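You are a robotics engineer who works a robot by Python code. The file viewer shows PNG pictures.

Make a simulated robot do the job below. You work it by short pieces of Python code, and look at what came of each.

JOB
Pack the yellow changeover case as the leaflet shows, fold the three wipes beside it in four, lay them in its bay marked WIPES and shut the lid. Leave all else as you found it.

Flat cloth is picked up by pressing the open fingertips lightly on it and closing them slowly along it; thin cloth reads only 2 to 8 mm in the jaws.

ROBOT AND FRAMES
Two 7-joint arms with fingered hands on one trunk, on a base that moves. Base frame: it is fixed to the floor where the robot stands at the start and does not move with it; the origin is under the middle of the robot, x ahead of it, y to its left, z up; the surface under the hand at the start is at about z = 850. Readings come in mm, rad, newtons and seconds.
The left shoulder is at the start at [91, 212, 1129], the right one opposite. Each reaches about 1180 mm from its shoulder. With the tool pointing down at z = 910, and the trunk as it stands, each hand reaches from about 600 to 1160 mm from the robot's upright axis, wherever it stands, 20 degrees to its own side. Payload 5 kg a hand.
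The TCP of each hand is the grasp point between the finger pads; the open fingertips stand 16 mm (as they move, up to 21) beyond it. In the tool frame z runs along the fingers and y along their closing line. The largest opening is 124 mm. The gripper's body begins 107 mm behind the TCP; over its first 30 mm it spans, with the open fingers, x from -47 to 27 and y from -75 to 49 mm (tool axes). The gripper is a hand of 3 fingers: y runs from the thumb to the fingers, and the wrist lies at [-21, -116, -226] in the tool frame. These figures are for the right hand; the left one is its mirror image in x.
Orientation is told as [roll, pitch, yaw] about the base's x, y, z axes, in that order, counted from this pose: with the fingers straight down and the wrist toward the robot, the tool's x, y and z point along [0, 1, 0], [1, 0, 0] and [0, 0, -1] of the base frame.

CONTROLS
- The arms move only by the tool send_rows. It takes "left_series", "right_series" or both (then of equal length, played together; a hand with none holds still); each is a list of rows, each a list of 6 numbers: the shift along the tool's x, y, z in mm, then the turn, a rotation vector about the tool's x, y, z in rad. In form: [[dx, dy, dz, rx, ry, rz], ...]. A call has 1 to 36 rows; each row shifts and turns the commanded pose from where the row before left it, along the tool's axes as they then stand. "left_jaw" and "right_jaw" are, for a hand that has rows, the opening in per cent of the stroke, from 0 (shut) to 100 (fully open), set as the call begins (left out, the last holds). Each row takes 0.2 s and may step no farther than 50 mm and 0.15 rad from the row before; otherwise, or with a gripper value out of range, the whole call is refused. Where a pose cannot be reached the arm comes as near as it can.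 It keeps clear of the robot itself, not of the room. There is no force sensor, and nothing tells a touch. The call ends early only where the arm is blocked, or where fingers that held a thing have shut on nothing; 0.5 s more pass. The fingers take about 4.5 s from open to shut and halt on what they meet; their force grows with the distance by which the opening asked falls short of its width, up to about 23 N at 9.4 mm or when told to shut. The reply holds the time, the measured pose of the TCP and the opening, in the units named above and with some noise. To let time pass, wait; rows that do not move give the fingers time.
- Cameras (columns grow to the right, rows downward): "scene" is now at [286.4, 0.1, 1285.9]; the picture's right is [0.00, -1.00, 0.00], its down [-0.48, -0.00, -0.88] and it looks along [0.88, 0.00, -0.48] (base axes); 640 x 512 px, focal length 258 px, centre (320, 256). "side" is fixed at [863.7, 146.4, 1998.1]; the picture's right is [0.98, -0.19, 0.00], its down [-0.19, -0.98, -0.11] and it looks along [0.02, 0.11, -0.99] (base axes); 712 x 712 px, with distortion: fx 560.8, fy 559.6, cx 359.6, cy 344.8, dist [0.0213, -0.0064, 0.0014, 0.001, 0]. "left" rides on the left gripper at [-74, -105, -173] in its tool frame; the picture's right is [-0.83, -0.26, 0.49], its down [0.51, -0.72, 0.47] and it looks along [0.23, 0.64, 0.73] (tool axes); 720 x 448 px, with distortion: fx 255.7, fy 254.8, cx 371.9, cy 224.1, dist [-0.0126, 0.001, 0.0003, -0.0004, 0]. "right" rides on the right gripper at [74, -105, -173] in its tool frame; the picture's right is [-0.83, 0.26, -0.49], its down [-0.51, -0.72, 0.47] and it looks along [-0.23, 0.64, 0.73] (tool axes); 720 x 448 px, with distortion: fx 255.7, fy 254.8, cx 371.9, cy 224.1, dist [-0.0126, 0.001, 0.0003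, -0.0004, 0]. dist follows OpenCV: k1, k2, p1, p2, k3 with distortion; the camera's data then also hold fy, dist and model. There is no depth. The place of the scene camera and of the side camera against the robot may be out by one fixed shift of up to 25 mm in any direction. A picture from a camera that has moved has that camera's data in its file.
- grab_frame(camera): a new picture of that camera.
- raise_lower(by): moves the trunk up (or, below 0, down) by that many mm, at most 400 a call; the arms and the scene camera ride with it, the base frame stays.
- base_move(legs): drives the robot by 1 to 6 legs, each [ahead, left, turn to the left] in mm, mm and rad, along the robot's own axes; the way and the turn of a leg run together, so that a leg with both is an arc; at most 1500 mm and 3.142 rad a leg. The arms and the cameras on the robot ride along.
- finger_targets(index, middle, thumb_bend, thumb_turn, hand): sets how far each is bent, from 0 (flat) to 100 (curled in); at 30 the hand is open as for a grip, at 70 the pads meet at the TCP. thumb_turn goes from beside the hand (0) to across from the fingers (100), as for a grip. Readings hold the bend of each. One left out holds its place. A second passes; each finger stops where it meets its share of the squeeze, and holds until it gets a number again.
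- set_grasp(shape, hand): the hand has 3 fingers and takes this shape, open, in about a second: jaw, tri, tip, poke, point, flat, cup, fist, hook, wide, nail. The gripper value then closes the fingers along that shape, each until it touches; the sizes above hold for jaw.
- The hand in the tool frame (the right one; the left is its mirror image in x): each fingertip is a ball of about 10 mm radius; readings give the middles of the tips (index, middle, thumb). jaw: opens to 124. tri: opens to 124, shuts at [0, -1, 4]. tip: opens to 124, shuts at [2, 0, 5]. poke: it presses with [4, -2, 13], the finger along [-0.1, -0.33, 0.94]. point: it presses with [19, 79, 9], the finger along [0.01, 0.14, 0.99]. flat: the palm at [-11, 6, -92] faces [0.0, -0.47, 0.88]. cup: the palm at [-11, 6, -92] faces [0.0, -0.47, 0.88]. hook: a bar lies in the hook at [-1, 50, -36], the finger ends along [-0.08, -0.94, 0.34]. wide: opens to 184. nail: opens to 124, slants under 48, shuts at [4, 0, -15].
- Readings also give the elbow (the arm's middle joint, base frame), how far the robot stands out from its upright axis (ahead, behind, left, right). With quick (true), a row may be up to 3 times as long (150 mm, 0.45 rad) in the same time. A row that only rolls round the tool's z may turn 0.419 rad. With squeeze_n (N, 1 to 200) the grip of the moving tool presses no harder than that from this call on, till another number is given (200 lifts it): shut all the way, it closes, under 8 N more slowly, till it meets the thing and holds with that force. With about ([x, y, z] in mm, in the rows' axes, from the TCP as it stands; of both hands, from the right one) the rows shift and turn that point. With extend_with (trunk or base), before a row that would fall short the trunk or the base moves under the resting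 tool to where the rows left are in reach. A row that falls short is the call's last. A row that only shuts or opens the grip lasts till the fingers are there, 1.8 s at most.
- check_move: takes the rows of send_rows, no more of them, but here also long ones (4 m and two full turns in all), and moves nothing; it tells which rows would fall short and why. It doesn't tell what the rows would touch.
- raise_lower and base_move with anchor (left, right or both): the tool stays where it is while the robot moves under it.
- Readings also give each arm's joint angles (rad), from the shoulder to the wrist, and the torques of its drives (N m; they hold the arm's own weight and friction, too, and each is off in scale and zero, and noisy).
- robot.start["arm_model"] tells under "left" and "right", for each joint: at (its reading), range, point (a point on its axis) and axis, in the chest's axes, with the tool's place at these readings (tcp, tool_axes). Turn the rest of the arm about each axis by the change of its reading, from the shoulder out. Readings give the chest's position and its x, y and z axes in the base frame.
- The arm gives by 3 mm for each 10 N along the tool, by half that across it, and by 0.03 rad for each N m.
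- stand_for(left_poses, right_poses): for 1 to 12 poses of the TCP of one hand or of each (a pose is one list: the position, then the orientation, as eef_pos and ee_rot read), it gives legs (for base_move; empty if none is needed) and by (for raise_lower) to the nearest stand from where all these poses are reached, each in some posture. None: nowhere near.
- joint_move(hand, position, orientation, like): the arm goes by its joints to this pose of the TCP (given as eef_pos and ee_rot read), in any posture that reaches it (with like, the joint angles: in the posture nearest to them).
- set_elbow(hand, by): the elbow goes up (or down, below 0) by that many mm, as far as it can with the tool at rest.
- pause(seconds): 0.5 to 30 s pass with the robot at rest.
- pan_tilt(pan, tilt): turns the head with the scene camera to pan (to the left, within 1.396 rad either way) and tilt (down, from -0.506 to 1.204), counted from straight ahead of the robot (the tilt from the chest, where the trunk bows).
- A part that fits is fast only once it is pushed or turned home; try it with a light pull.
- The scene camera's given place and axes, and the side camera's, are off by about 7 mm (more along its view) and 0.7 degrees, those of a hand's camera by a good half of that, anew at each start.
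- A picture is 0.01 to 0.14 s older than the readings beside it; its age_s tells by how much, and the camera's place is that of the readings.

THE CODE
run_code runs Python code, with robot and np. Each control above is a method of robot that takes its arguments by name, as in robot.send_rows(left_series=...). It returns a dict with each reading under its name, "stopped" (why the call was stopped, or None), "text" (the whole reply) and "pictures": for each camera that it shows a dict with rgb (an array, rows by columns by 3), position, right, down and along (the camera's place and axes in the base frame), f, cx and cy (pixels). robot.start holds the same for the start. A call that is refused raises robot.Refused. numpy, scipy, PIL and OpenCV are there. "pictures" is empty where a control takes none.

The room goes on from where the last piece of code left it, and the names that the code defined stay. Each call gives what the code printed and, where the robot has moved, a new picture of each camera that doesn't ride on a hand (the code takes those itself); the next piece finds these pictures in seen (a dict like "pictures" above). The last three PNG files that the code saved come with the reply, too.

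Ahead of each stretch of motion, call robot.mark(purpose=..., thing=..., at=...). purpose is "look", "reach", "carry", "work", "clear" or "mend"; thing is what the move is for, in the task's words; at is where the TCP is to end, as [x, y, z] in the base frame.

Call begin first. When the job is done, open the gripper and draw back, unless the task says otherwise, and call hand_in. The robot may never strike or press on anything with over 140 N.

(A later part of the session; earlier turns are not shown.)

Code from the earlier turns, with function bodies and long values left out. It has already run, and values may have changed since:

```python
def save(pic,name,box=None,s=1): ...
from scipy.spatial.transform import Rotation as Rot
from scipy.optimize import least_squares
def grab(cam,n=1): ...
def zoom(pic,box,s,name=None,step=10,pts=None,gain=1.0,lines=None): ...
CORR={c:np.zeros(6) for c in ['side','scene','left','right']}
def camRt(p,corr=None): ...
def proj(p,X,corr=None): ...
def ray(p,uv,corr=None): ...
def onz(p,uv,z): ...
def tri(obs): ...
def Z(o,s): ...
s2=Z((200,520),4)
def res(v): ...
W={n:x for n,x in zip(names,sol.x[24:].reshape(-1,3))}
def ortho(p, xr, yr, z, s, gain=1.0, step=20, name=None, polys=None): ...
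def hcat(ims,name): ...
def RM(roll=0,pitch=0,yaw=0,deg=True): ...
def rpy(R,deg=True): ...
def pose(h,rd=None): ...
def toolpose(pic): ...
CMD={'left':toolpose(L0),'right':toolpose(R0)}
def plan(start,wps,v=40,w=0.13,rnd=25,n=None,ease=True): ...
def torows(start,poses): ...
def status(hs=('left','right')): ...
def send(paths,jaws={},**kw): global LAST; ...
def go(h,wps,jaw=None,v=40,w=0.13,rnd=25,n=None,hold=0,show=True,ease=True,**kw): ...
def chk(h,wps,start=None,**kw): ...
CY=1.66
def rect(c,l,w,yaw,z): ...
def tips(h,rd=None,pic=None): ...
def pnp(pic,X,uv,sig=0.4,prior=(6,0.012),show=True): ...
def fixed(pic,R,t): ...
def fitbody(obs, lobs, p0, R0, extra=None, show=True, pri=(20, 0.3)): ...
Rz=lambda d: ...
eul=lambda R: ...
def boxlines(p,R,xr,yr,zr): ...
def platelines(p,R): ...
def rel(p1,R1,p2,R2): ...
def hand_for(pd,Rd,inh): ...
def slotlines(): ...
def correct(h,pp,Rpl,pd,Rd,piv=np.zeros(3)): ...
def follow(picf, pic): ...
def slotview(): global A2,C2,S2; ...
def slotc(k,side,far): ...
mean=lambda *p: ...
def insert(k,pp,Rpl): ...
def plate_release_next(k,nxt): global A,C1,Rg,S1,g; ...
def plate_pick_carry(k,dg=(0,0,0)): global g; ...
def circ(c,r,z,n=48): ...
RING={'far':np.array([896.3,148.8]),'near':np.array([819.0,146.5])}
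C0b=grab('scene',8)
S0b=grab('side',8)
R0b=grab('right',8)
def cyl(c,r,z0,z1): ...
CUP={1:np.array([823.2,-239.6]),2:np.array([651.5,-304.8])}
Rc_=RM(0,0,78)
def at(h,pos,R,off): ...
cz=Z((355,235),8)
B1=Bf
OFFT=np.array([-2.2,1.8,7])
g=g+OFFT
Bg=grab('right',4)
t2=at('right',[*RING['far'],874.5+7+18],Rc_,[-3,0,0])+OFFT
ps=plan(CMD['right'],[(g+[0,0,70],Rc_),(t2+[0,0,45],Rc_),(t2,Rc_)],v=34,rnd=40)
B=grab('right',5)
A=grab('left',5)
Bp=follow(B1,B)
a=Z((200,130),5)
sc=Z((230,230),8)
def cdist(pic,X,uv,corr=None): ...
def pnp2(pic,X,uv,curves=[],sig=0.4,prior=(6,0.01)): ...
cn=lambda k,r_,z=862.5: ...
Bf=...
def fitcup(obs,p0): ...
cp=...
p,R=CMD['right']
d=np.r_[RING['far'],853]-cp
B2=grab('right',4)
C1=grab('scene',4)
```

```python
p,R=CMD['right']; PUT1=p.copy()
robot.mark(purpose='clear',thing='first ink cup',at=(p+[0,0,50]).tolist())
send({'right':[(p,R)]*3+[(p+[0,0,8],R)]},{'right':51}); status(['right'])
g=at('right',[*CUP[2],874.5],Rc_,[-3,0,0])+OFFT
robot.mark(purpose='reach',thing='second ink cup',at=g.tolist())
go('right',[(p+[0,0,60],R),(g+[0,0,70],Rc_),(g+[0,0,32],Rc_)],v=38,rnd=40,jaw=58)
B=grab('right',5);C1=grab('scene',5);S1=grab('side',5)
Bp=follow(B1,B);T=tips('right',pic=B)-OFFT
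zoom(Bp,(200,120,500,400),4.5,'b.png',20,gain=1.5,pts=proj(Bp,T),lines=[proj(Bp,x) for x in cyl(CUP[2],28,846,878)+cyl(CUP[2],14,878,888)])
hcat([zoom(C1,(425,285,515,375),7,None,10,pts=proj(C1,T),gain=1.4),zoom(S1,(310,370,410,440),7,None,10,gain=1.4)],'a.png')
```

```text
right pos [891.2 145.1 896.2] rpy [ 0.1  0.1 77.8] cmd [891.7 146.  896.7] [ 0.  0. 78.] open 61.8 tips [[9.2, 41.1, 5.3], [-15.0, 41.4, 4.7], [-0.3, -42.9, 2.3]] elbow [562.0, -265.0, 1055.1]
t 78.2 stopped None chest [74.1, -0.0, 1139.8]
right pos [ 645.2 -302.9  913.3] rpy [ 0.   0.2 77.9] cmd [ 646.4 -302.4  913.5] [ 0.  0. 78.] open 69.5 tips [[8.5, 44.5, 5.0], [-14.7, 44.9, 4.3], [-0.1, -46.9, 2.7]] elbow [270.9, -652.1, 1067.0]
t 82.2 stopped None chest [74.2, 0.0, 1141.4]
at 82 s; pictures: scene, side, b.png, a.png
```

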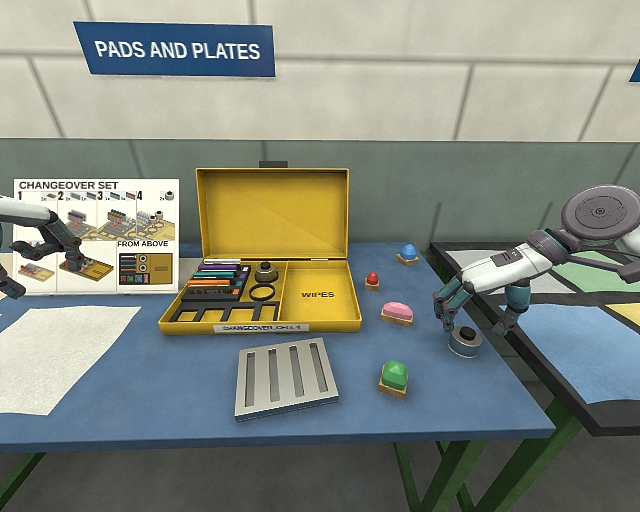

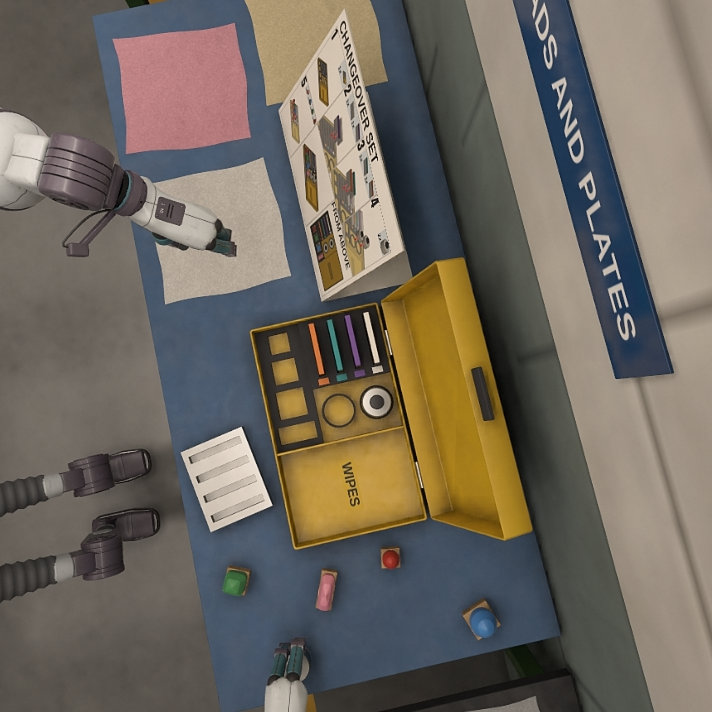

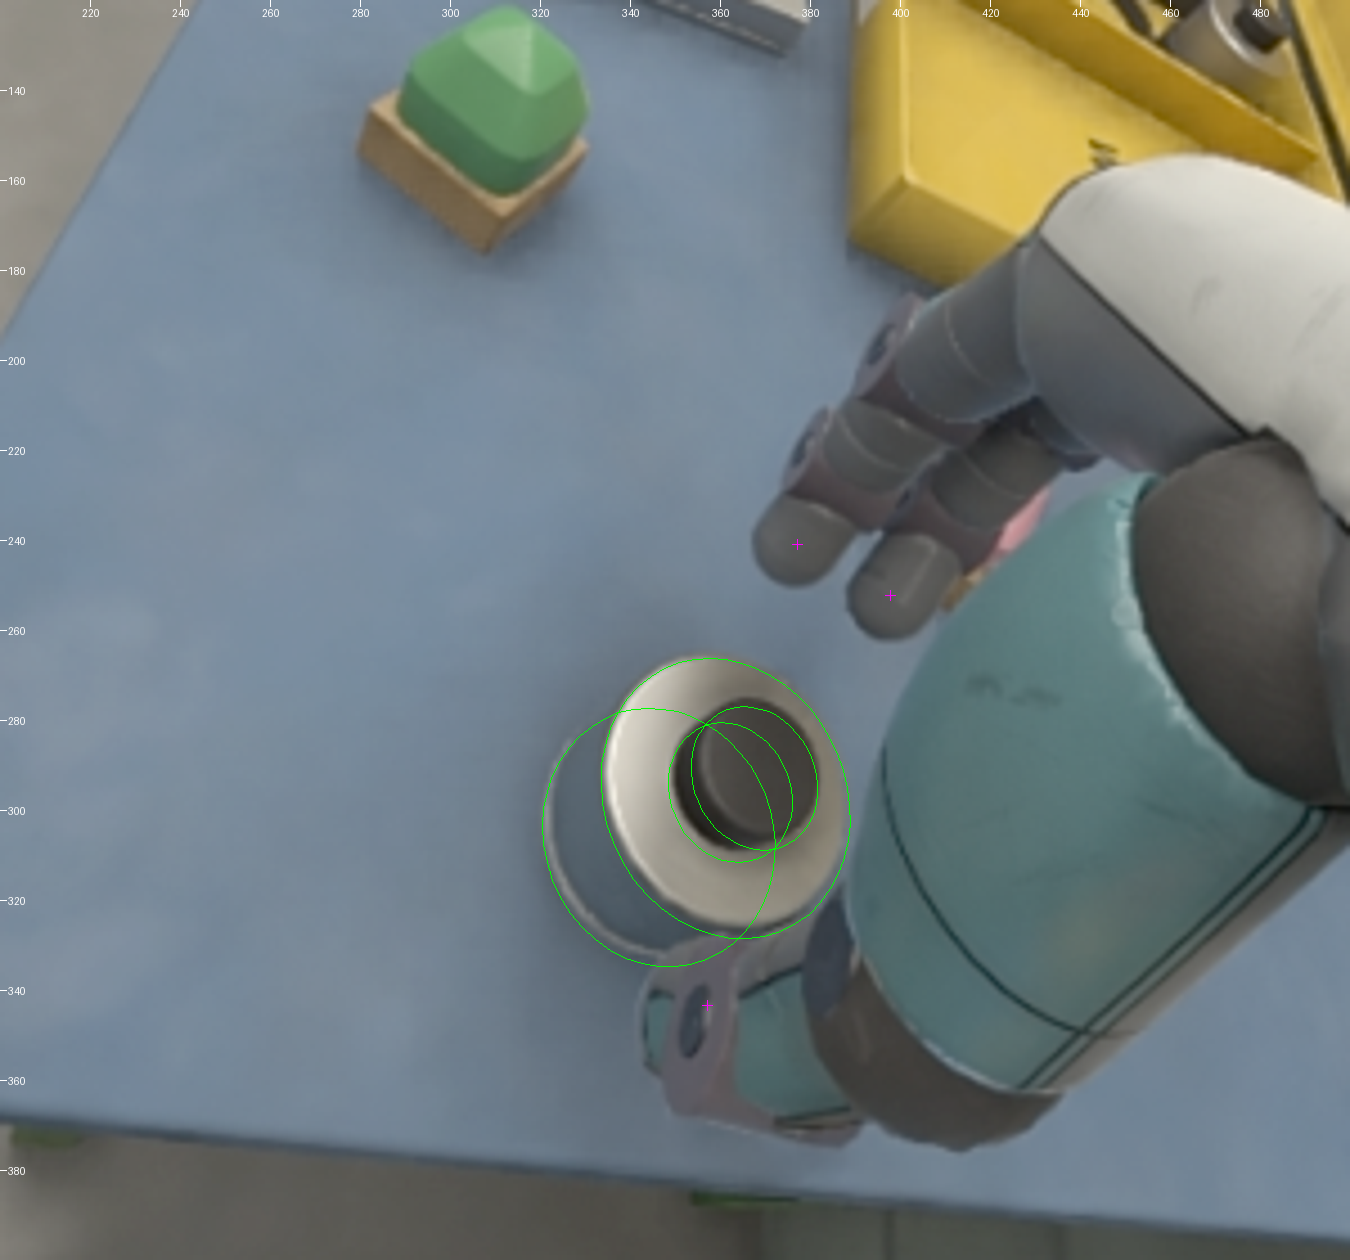

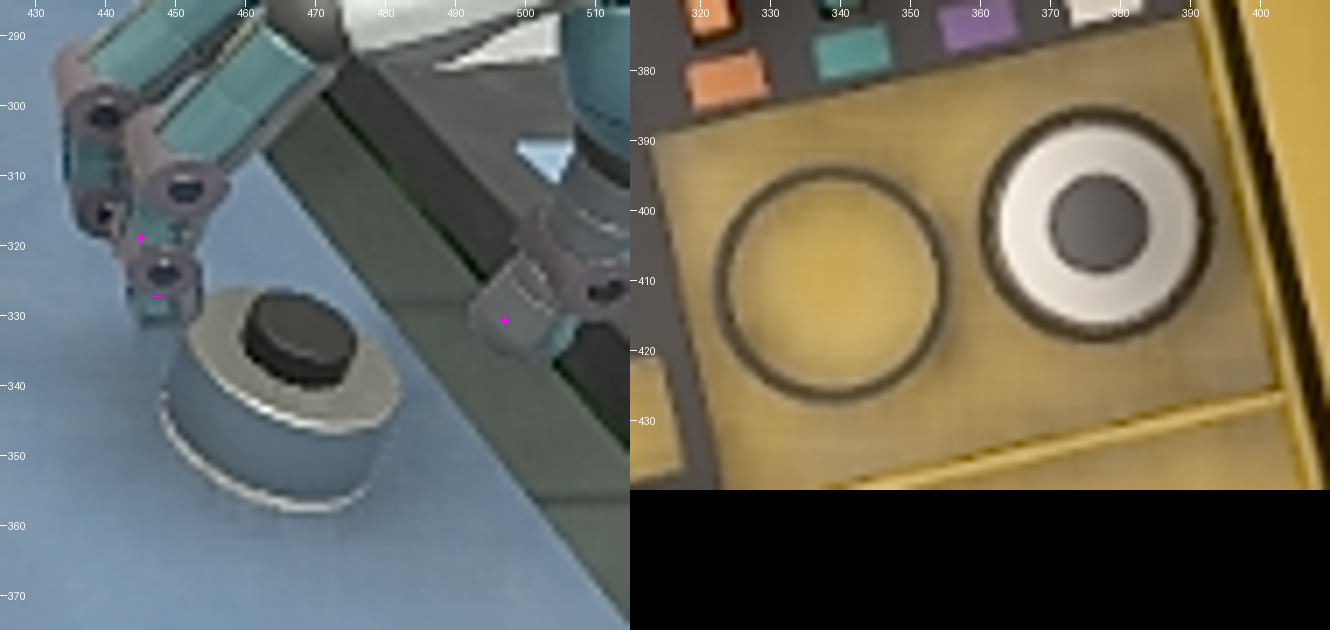

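```python
B2v=Bp
g=g+[0.6,2.2,0]
go('right',[(g,Rc_)],v=12)
go('right',[(g,Rc_)],jaw=0,n=1,squeeze_n=18)
robot.mark(purpose='carry',thing='second ink cup',at=[*RING['near'],885])
t2=PUT1+np.r_[RING['near']-RING['far'],16]+[0,0.7,0]
ps=plan(CMD['right'],[(g+[0,0,75],Rc_),(t2+[0,0,45],Rc_),(t2,Rc_)],v=34,rnd=40)
send({'right':[(g+[0,0,4],Rc_)]+ps}); status(['right'])
B=grab('right',5);C1=grab('scene',5);S1=grab('side',5);A=grab('left',5)
zoom(B,(160,100,440,370),5,'b.png',20,gain=1.5)
hcat([zoom(C1,(225,240,305,320),8,None,10,gain=1.4),zoom(A,(420,60,540,180),6,None,10,gain=1.4)],'a.png')
```

```text
right pos [ 645.9 -300.3  881.6] rpy [ 0.   0.2 77.9] cmd [ 647.  -300.2  881.5] [ 0.  0. 78.] open 69.5 tips [[8.5, 44.5, 5.0], [-14.7, 44.9, 4.3], [-0.1, -46.9, 2.7]] elbow [270.0, -651.0, 1057.0]
t 83.7 stopped None chest [74.1, 0.0, 1141.4]
right pos [ 645.9 -300.6  881.3] rpy [ 0.   0.3 77.9] cmd [ 647.  -300.2  881.5] [ 0.  0. 78.] open 48.2 tips [[9.1, 32.9, 4.3], [-15.6, 33.7, 4.1], [-0.6, -34.7, 2.8]] elbow [270.0, -651.0, 1057.0]
t 85.3 stopped None chest [74.2, 0.0, 1141.4]
right pos [814.  144.  903.4] rpy [ 0.1  0.2 77.8] cmd [814.4 144.4 904.7] [ 0.  0. 78.] open 46.2 tips [[8.6, 31.8, 4.9], [-16.3, 32.8, 5.4], [-1.4, -35.0, 3.1]] elbow [550.0, -322.0, 1045.0]
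t 90.0 stopped None chest [74.4, -0.0, 1140.5]
at 90 s; pictures: scene, side, b.png, a.png
```

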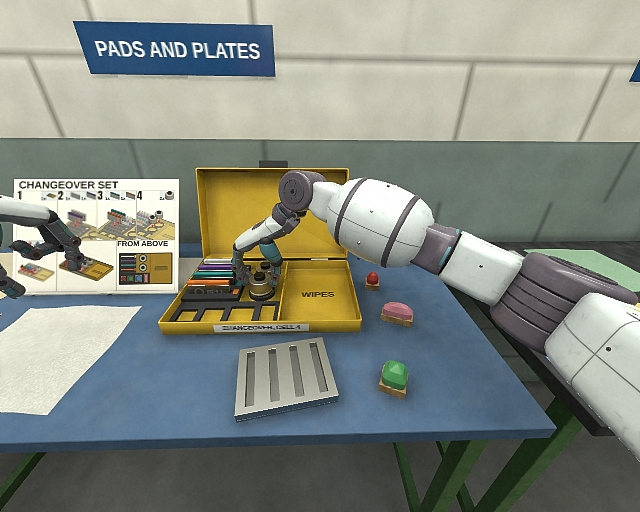

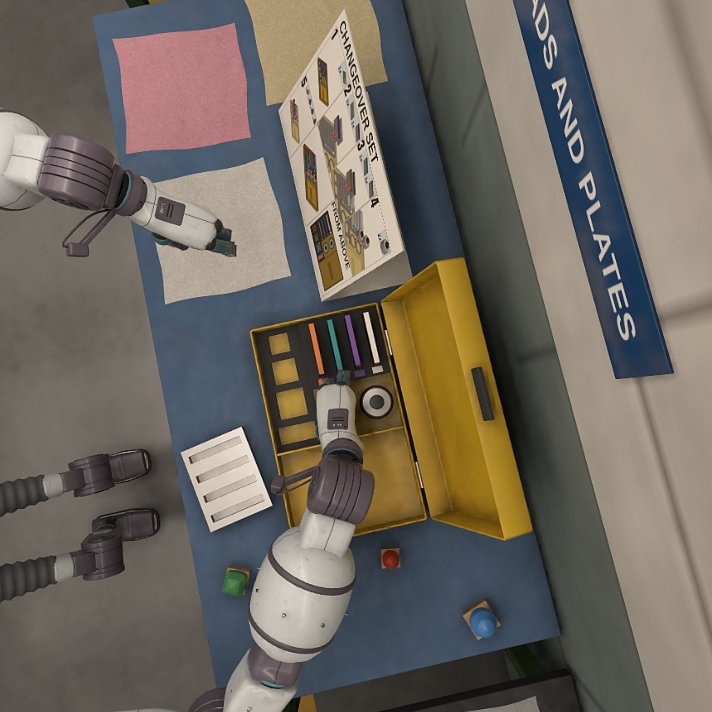

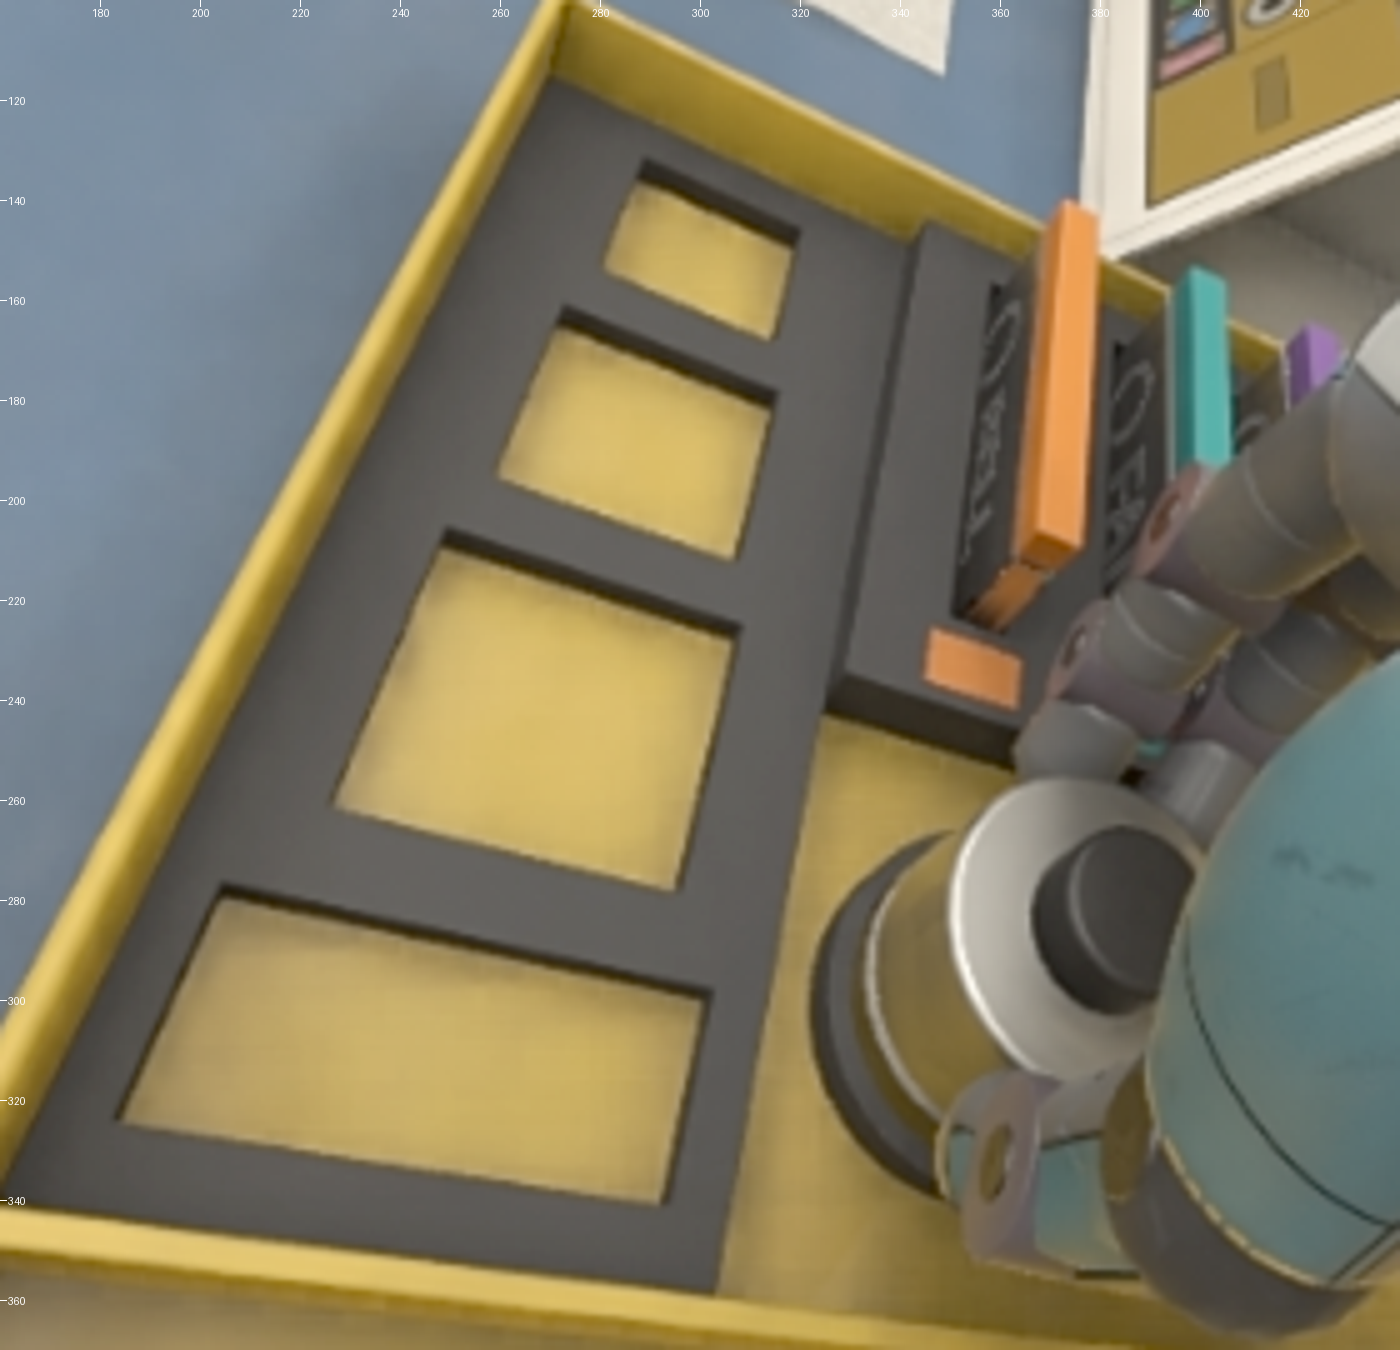

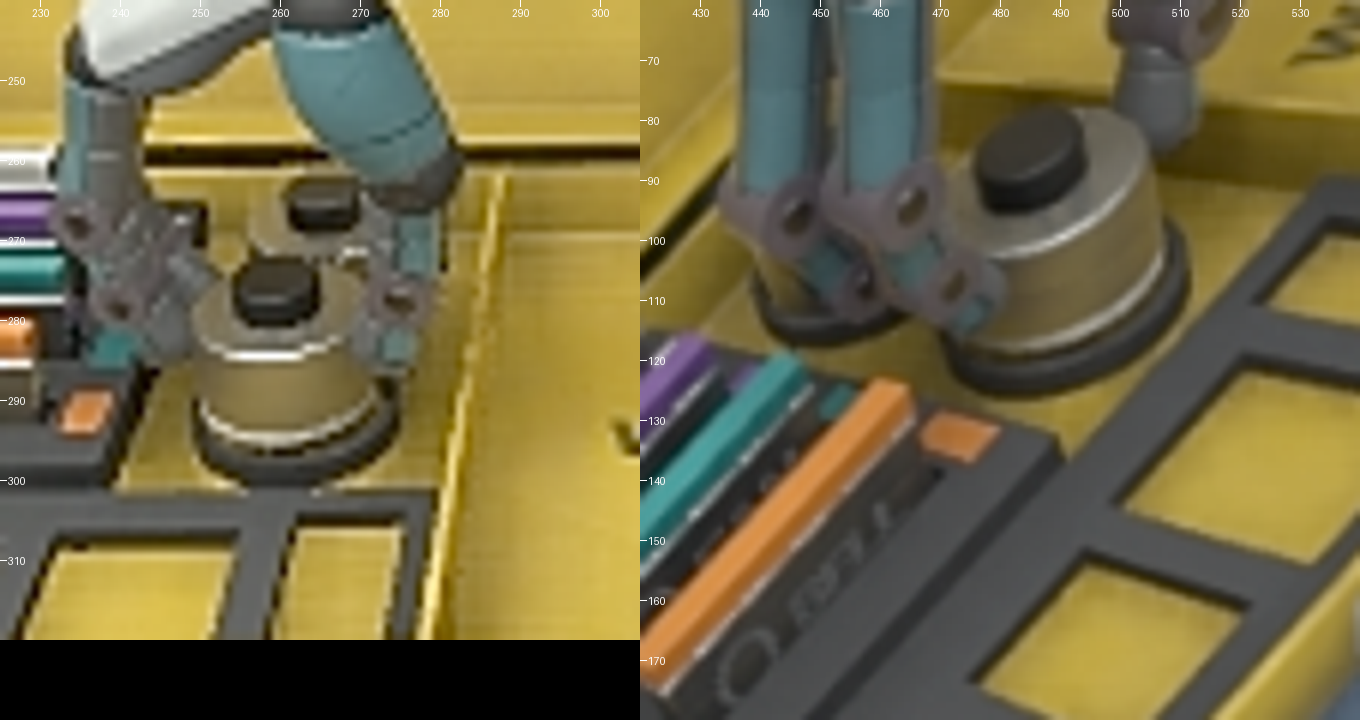

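```python
a=Z((160,100),5); sc=Z((225,240),8)
PK={'rFL':a(642,157),'rBL':a(802,230),'rBR':a(774,343),'rFR':a(600,270),'gFL':a(563,303),'gBL':a(779,391),'gBR':a(737,563),'gFR':a(494,476),
'bFL':a(444,526),'bBL':a(743,625),'bBR':a(677,893),'bFR':a(329,806),'pFL':a(220,882),'pBL':a(715,990),'pBR':a(667,1207),'pFR':a(113,1120)}
Bf=pnp2(B,[W[k] for k in PK]+[W['to']],list(PK.values())+[mean((931,627),(1022,657),(1019,710),(923,679))],[(cn('near',33.3,853),a(810,1010)),(cn('near',33.3,853),a(880,1155)),(cn('near',33.3),a(920,843))])
B3=Bf
Q={k:onz(Bf,uv,858.9) for k,uv in PK.items()}
RC=Rz(CY); POCK={}
for k in 'rgbp':
    X=np.array([Q[k+s_] for s_ in ('FL','BL','BR','FR')]); c_=X.mean(0); Lc=(X-c_)@RC
    POCK[k]=c_[:2]; print(k,c_,np.mean([W[k+s_] for s_ in ('FL','BL','BR','FR')],0),Lc[:,:2].round(1).tolist())
cp=fitcup([(Bf,28.2,0,a(864,975)),(Bf,28.2,0,a(905,1092)),(Bf,28.2,0,a(900,880)),(Bf,28,32,a(949,915)),(Bf,28,32,a(1066,777)),(Bf,28,32,a(1000,1055)),(Bf,14,32,a(1031,915)),(Bf,14,32,a(1112,1015)),(Bf,14,42,a(1127,826)),
 (C1,28.2,0,sc(280,449)),(C1,28.2,0,sc(199,405)),(C1,28,32,sc(270,361)),(C1,14,42,sc(278,257)),(C1,14,42,sc(320,282)),(C1,14,42,sc(234,282))],np.r_[RING['near'],869.])
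print(cp,RING['near'])
print('divider',onz(Bf,np.array([a(0,1205),a(716,1294),a(0,1248),a(716,1336)]),877),onz(Bf,np.array([a(0,1205),a(716,1294)]),880))
```

```text
pnp err [0.6 0.5 0.2 0.4 0.5 0.8 0.6 0.3 0.4 0.2 1.  0.3 0.2 1.1 0.9 0.2 0.3] [ 0.1 -0.8 -0.8] cam shift [-1.9  4.6 -5.8] rot [-0.2 -0.3 -0.2]
r [725.6 302.2 858.9] [725.6 302.2 858.9] [[-20.1, 20.0], [19.6, 20.1], [20.0, -20.0], [-19.6, -20.1]]
g [727.3 244.6 858.9] [727.4 244.4 858.9] [[-23.9, 24.2], [23.7, 24.2], [23.9, -24.4], [-23.6, -24.0]]
b [729.1 178.4 858.9] [729.3 178.5 859. ] [[-28.0, 28.0], [28.0, 28.1], [27.6, -28.2], [-27.6, -28.0]]
p [731.  118.6 858.9] [730.9 118.5 858.9] [[-37.2, 16.8], [37.3, 16.9], [36.9, -17.0], [-37.0, -16.7]]
res [ 0.3  0.3 -0.2 -0.2 -0.4  1.1 -0.7 -0.6  0.8  0.7  0.6  0.2  0.3 -0.1 -0.1 -0.   0.  -0.3 -0.3  0.1] tilt [-0.9  0.2]
[818.3 147.2 867.1] [819.  146.5]
divider [[689.9  87.2 877. ]
 [773.6  89.9 877. ]
 [691.9  83.  877. ]
 [774.8  85.  877. ]] [[690.4  86.9 880. ]
 [772.7  89.6 880. ]]
at 90 s; pictures: none, as the robot has not moved
```

```python
p,R=CMD['right']; d=np.r_[RING['near'],852.5]-cp
go('right',[(p+[d[0],d[1],-2],R),(p+d,R)],v=4.5,rnd=0)
p,R=CMD['right']
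if pose('right')[0][2]-p[2]<2.5:
    robot.mark(purpose='clear',thing='second ink cup',at=(p+[0,0,50]).tolist())
    send({'right':[(p,R)]*3+[(p+[0,0,8],R)]},{'right':51}); status(['right'])
# pad fits: base corners (top z=+14, bottom z=0)
def fitpad(obs,c0,yaw0,l0,w0,sq=True):
    def f(v):
        c_=v[:2];yw=v[2];l_=v[3];w_=v[3] if sq else v[4];z0=v[5];h=v[6];o=[]
        for pic,(i,j,k),uv in obs: o+=list((proj(pic,np.r_[c_,z0]+Rz(yw)@[i*l_/2,j*w_/2,k*h])-uv)/0.4)
        return np.r_[o,(v[4]-w0)/20,(z0-846)/1.5,(h-14)/3]
    s_=least_squares(f,[*c0,yaw0,l0,w0,846,14],loss='soft_l1');print(s_.x,(s_.fun*0.4).round(1));return s_.x
ga=Z((20,45),8);ba=Z((455,345),10);sa=Z((215,560),11);a1=Z((220,170),5);a2=Z((200,120),4.5);ra=Z((265,225),6)
print('green');vg=fitpad([(B1,(-1,-1,1),ga(88,360)),(B1,(1,-1,1),ga(484,661)),(B1,(1,1,1),ga(943,515)),(B1,(1,-1,0),ga(540,782)),(B1,(1,1,0),ga(963,634)),
 (B2v,(-1,-1,1),a2(372,107)),(B2v,(1,-1,1),a2(500,221)),(B2v,(1,1,1),a2(588,146)),(B2v,(1,-1,0),a2(486,256)),(B2v,(-1,-1,0),a2(356,151)),
 (S0b,(-1,1,1),sa(135,84)),(S0b,(1,1,1),sa(386,130)),(C0b,(-1,1,1),cz(191,1193)),(C0b,(-1,-1,1),cz(407,1267)),(C0b,(-1,1,0),cz(183,1240)),(C0b,(-1,-1,0),cz(394,1319))],(565,-135),-23,44,44)
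print('pink');vp=fitpad([(B1,(-1,-1,1),a1(57,321)),(B1,(-1,1,1),a1(207,424)),(B1,(1,1,1),a1(429,183)),(B1,(-1,-1,0),a1(53,360)),(B1,(-1,1,0),a1(188,460)),
 (S0b,(1,-1,1),sa(1175,108)),(S0b,(1,1,1),sa(1347,135)),(S0b,(-1,-1,1),sa(1106,527)),(S0b,(-1,1,1),sa(1274,560)),(C0b,(1,-1,1),cz(207,637)),(C0b,(-1,-1,1),cz(461,690)),(C0b,(1,-1,0),cz(199,676)),(C0b,(-1,-1,0),cz(452,742))],(733,-186),-110,70,30,False) if False else None
print('blue');vb=fitpad([(B1,(-1,-1,1),ba(217,232)),(B1,(-1,1,1),ba(478,106)),(B1,(1,-1,1),ba(425,800)),(B1,(-1,-1,0),ba(100,237)),(B1,(1,-1,0),ba(285,777)),
 (S0b,(-1,1,1),s2(1051,380)),(S0b,(1,1,1),s2(1140,322)),(S0b,(1,-1,1),s2(1204,417)),(S0b,(-1,-1,1),s2(1116,479))],(1013,-297),20,52,52) if False else None
ortho(B1,(530,1060),(-360,-80),860,2.4,gain=1.3,name='a.png')
```

```text
right pos [814.4 142.8 889.5] rpy [ 0.1  0.1 77.8] cmd [815.  143.6 890.1] [ 0.  0. 78.] open 46.2 tips [[8.6, 31.8, 4.9], [-14.7, 32.6, 4.7], [0.4, -34.9, 3.6]] elbow [547.9, -322.9, 1037.2]
t 91.2 stopped None chest [74.4, -0.2, 1140.5]
right pos [814.3 143.  896.9] rpy [ 0.   0.2 77.8] cmd [815.  143.6 898.1] [ 0.  0. 78.] open 62.3 tips [[8.4, 40.4, 4.9], [-16.4, 41.1, 5.3], [-0.9, -43.0, 2.9]] elbow [549.0, -322.0, 1041.1]
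t 93.5 stopped None chest [74.1, -0.2, 1140.5]
green
[ 565.1 -137.5  -22.1   43.6   44.   844.7   16.4] [-0.2 -0.1  0.3 -0.3 -0.1  0.3 -0.1 -0.3  0.4 -0.5 -1.4  0.3  0.5 -0.5  0.1  0.2 -0.7  0.3 -1.   0.3  1.1 -0.   0.3  0.3  0.4  0.1 -0.6 -0.   0.3  0.1 -0.6
 -0.6  0.  -0.3  0.3]
pink
blue
at 93 s; pictures: scene, side, a.png
```

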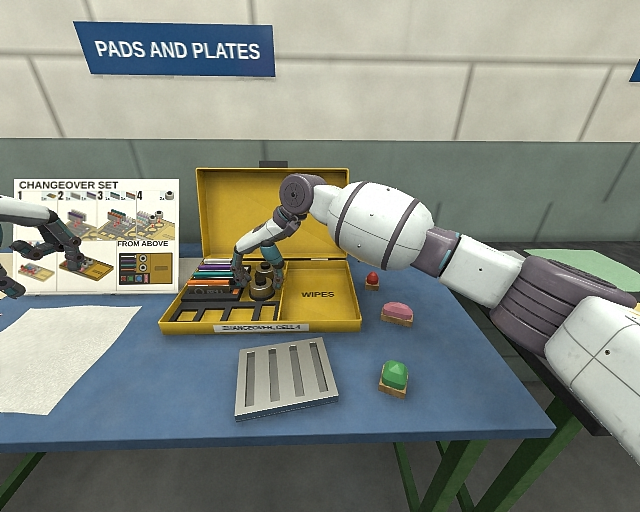

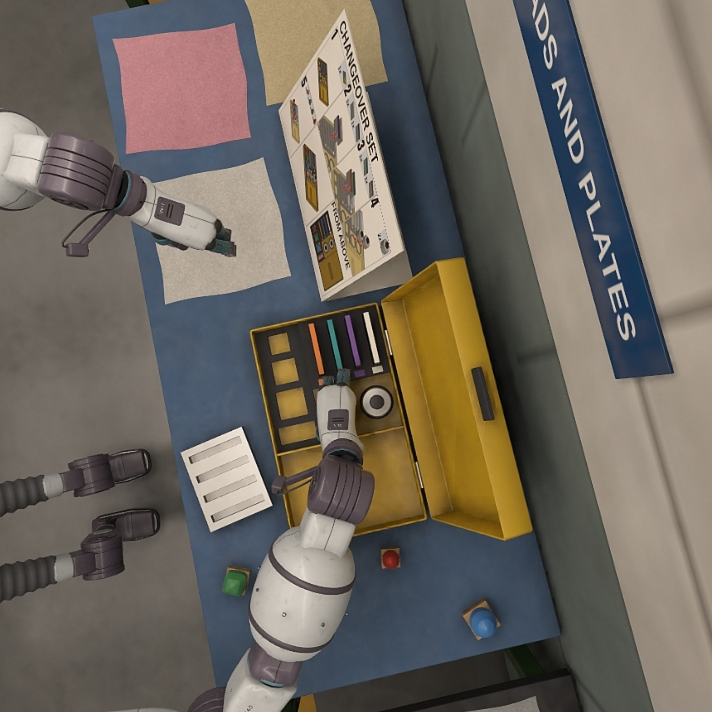

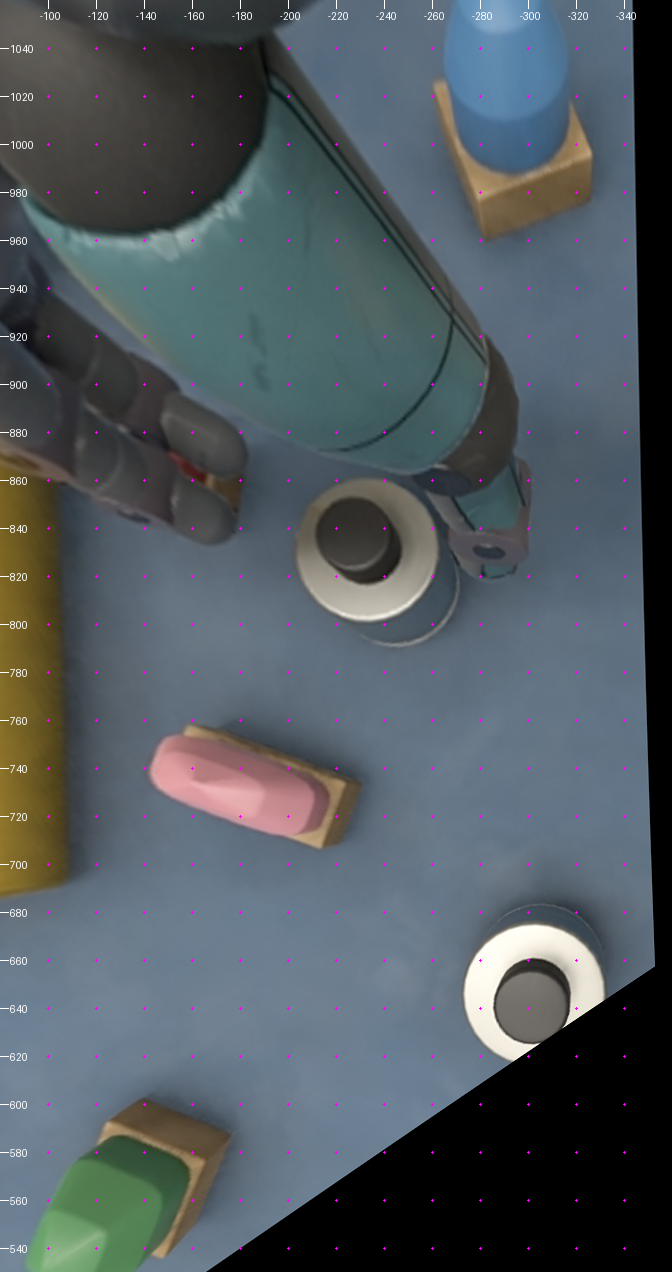

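```python
def fitpad(obs,c0,yaw0,l0,w0,sq=True):
    def f(v):
        c_=v[:2];yw=v[2];l_=v[3];w_=v[3] if sq else v[4];z0=v[5];h=v[6];o=[]
        for pic,(i,j,k),uv in obs: o+=list((proj(pic,np.r_[c_,z0]+Rz(yw)@[i*l_/2,j*w_/2,k*h])-uv)/0.4)
        return np.r_[o,(v[4]-w0)/20,(z0-845)/1.5,(h-16)/2]
    s_=least_squares(f,[*c0,yaw0,l0,w0,845,16],loss='soft_l1');print(s_.x,(s_.fun*0.4).round(1));return s_.x
print('pink');vp=fitpad([(B1,(-1,-1,1),a1(57,321)),(B1,(1,-1,1),a1(207,424)),(B1,(1,1,1),a1(429,183)),(B1,(-1,-1,0),a1(53,360)),(B1,(1,-1,0),a1(188,460)),
 (S0b,(-1,1,1),sa(1175,108)),(S0b,(1,1,1),sa(1347,135)),(S0b,(-1,-1,1),sa(1106,527)),(S0b,(1,-1,1),sa(1274,560)),(C0b,(-1,1,1),cz(207,637)),(C0b,(-1,-1,1),cz(461,690)),(C0b,(-1,1,0),cz(199,676)),(C0b,(-1,-1,0),cz(452,742))],(733,-186),-20,30,70,False)
print('blue');vb=fitpad([(B1,(-1,1,1),ba(217,232)),(B1,(1,1,1),ba(478,106)),(B1,(-1,-1,1),ba(425,800)),(B1,(-1,1,0),ba(100,237)),(B1,(-1,-1,0),ba(285,777)),
 (S0b,(-1,1,1),s2(1051,380)),(S0b,(1,1,1),s2(1140,322)),(S0b,(1,-1,1),s2(1204,417)),(S0b,(-1,-1,1),s2(1116,479))],(1013,-297),20,52,52)
print('red');vr=fitpad([(S0b,(-1,1,1),s2(724,115)),(S0b,(1,1,1),s2(799,111)),(S0b,(1,-1,1),s2(802,192)),(S0b,(-1,-1,1),s2(727,195)),(C0b,(-1,1,1),cz(80,400)),(C0b,(-1,-1,1),cz(192,405)),(C0b,(-1,1,0),cz(80,440)),(C0b,(-1,-1,0),cz(189,447)),(R0b,(-1,1,1),ra(211,311)),(R0b,(-1,-1,1),ra(299,374)),(R0b,(1,1,1),ra(272,230))],(865,-151),-9,36,36)
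def fitring(pic,c_,uvs,r0,z0):
    s_=least_squares(lambda v:[cdist(pic,circ(c_,v[0],v[1],200),uv) for uv in uvs],[r0,z0]);return s_.x-[0,vb[5]],s_.fun
print('blue rings',fitring(B1,vb[:2],[ba(302,330),ba(330,510),ba(400,640),ba(345,195)],23,861),fitring(B1,vb[:2],[ba(441,300),ba(535,158),ba(480,510),ba(665,702)],23,875),fitring(B1,vb[:2],[ba(649,320),ba(705,240),ba(700,500),ba(790,600)],14,895))
print('green levels',[tri([(B1,ga(*u)),(B2v,a2(*v))]) -[vg[0],vg[1],vg[5]] for u,v in [((490,604),(505,195)),((460,490),(513,160)),((430,297),(526,92)),((425,100),(516,12))]])
```

```text
pink
[ 732.3 -186.6  -20.2   29.5   70.4  845.2   15.9] [-0.1 -0.  -0.4  0.   0.5 -0.4 -0.9  0.3  0.3 -0.2  0.5  0.1 -0.2  0.2  0.6 -0.2  0.4 -0.7  0.1 -0.1 -0.1  0.9  0.3  0.2 -0.3 -0.4  0.   0.  -0. ]
blue
[1013.3 -293.7   20.6   51.8   52.   840.9   17.1] [ 0.2 -0.2  0.8  0.7  0.1  0.  -0.   0.4  0.2  0.9 -0.7 -1.9 -0.4 -2.1 -1.6 -1.7 -2.2 -2.3  0.  -1.1  0.2]
red
[ 864.9 -152.1   -9.    36.7   36.   844.6   16. ] [-0.2 -0.2 -0.1  0.1 -0.1 -0.5 -0.2 -0.5  0.7 -0.1  0.4  0.7  0.2 -0.3  0.1  0.2  0.1 -0.3  0.6  0.   0.1 -0.5  0.  -0.1  0. ]
blue rings (array([24.9, 17.6]), array([-0.4,  0.2,  0.5, -0.2])) (array([24.1, 35.1]), array([ 0. ,  0.6,  0.1, -0.6])) (array([15.5, 52.5]), array([ 0.4,  0.2, -0.4, -0.3]))
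green levels [array([ 10.5, -24. ,  19.5]), array([  8.7, -20.5,  29.3]), array([  5.2, -12. ,  43.4]), array([-3.8,  5.2, 49.8])]
at 93 s; pictures: none, as the robot has not moved
```

```python
PAD={'p':(np.array([732.3,-186.6]),-20.2),'b':(np.array([1013.0,-295.0]),20.6),'g':(np.array([565.1,-137.5]),-22.1),'r':(np.array([864.9,-152.1]),-9.0)}
def chkw(h,wps):
    r=robot.check_move(**{h+'_series':torows(CMD[h],[(np.array(p,float),R) for p,R in wps])}); print(r['text'].split('\n'+h+' fingertips')[0][:700]); return r
p,R=CMD['right']
seq=[(p+[0,0,60],R)]
for k,y1,y2 in [('p',-20.2,91.7),('b',55,36),('g',-22.1,1.7),('r',-9,1.7)]:
    w_=[([*PAD[k][0],950],RM(0,0,y1)),([*PAD[k][0],884],RM(0,0,y1)),([*PAD[k][0],960],RM(0,0,y1)),([*POCK[k],960],RM(0,0,y2)),([*POCK[k],890],RM(0,0,y2)),([*POCK[k],960],RM(0,0,y2))]
    print(k);_=chkw('right',seq+w_)
```

```text
p
every row is in reach
b
every row is in reach
g
every row is in reach
r
every row is in reach
at 93 s; pictures: scene, side
```

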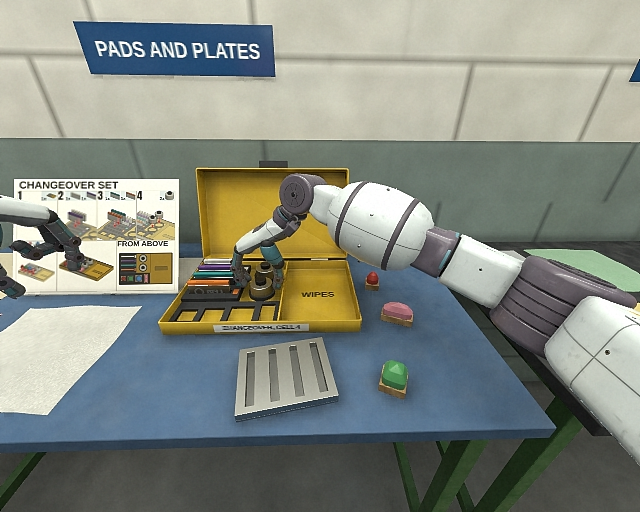

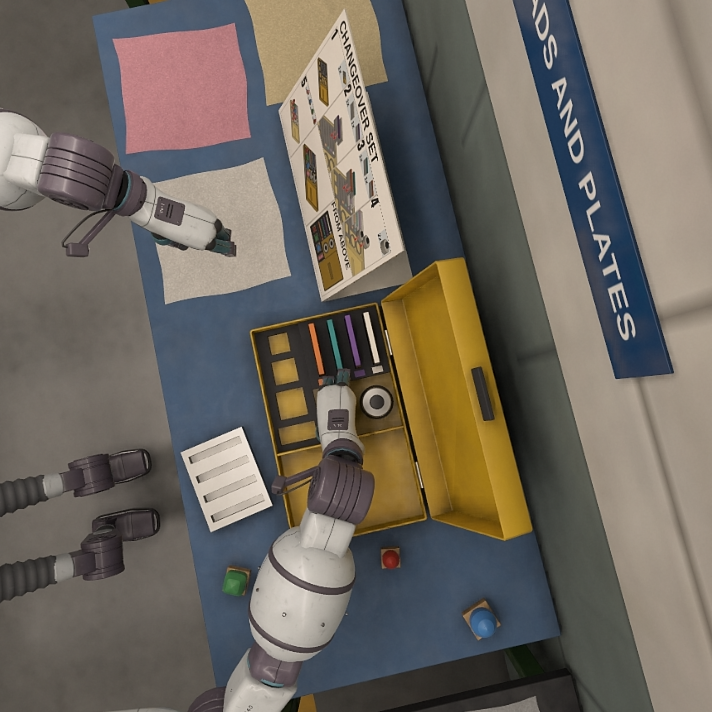

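```python
Rc,tc=camRt(B1); pt,Rt=toolpose(B1['told']); pt=pt+[2.2,-2.0,-7.3]
CTR=(Rt.T@Rc,Rt.T@(tc-pt))
def truetool(picf):
    Rc,tc=camRt(picf); R=Rc@CTR[0].T; return tc-R@CTR[1],R
print(CTR[1],truetool(B3)[0]-toolpose(B3['told'])[0])
p,R=CMD['right']
Rg=RM(0,0,-20.2); g=at('right',[*PAD['p'][0],877.5],Rg,[-2.5,-1,0])+[0,0,6]
robot.mark(purpose='reach',thing='pink pad',at=g.tolist())
go('right',[(p+[0,0,55],R),(g+[0,0,75],Rg),(g+[0,0,32],Rg)],v=36,w=0.135,rnd=40,jaw=35)
def padlines(k,p,R):
    l_,w_={'p':(30,70),'b':(52,52),'g':(44,44),'r':(36,36)}[k]
    return boxlines(p,R,(-l_/2,l_/2),(-w_/2,w_/2),(0,16))
def padview(k):
    global B,C1,S1
    B=grab('right',5);C1=grab('scene',5);S1=grab('side',4)
    T=tips('right',pic=B)
    zoom(B,(270,200,450,380),7,'b.png',20,gain=1.5,pts=proj(B,T),lines=[proj(B,x) for x in padlines(k,np.r_[PAD[k][0],845],Rz(PAD[k][1]))])
    zoom(B,(0,0,720,448),2,'c.png',50,gain=1.3,pts=proj(B,np.array([W[k] for k in W])))
    u=proj(C1,np.r_[PAD[k][0],890]).astype(int);v=proj(S1,np.r_[PAD[k][0],890]).astype(int)
    hcat([zoom(C1,(u[0]-45,u[1]-50,u[0]+45,u[1]+40),7,None,10,pts=proj(C1,T),gain=1.4),zoom(S1,(v[0]-45,v[1]-45,v[0]+45,v[1]+45),7,None,10,pts=proj(S1,T),gain=1.4)],'a.png')
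padview('p')
```

```text
[  74.4 -100.5 -174. ] [-0.8  3.5 -5.5]
right pos [ 733.6 -185.3  914.8] rpy [  0.    0.  -20.2] cmd [ 734.1 -184.6  915.5] [  0.    0.  -20.2] open 43.8 tips [[8.2, 31.0, 4.5], [-15.6, 31.5, 5.1], [0.6, -32.7, 3.1]] elbow [419.9, -556.1, 1074.0]
t 97.3 stopped None chest [74.1, -0.3, 1140.7]
at 97 s; pictures: scene, side, b.png, c.png, a.png
```

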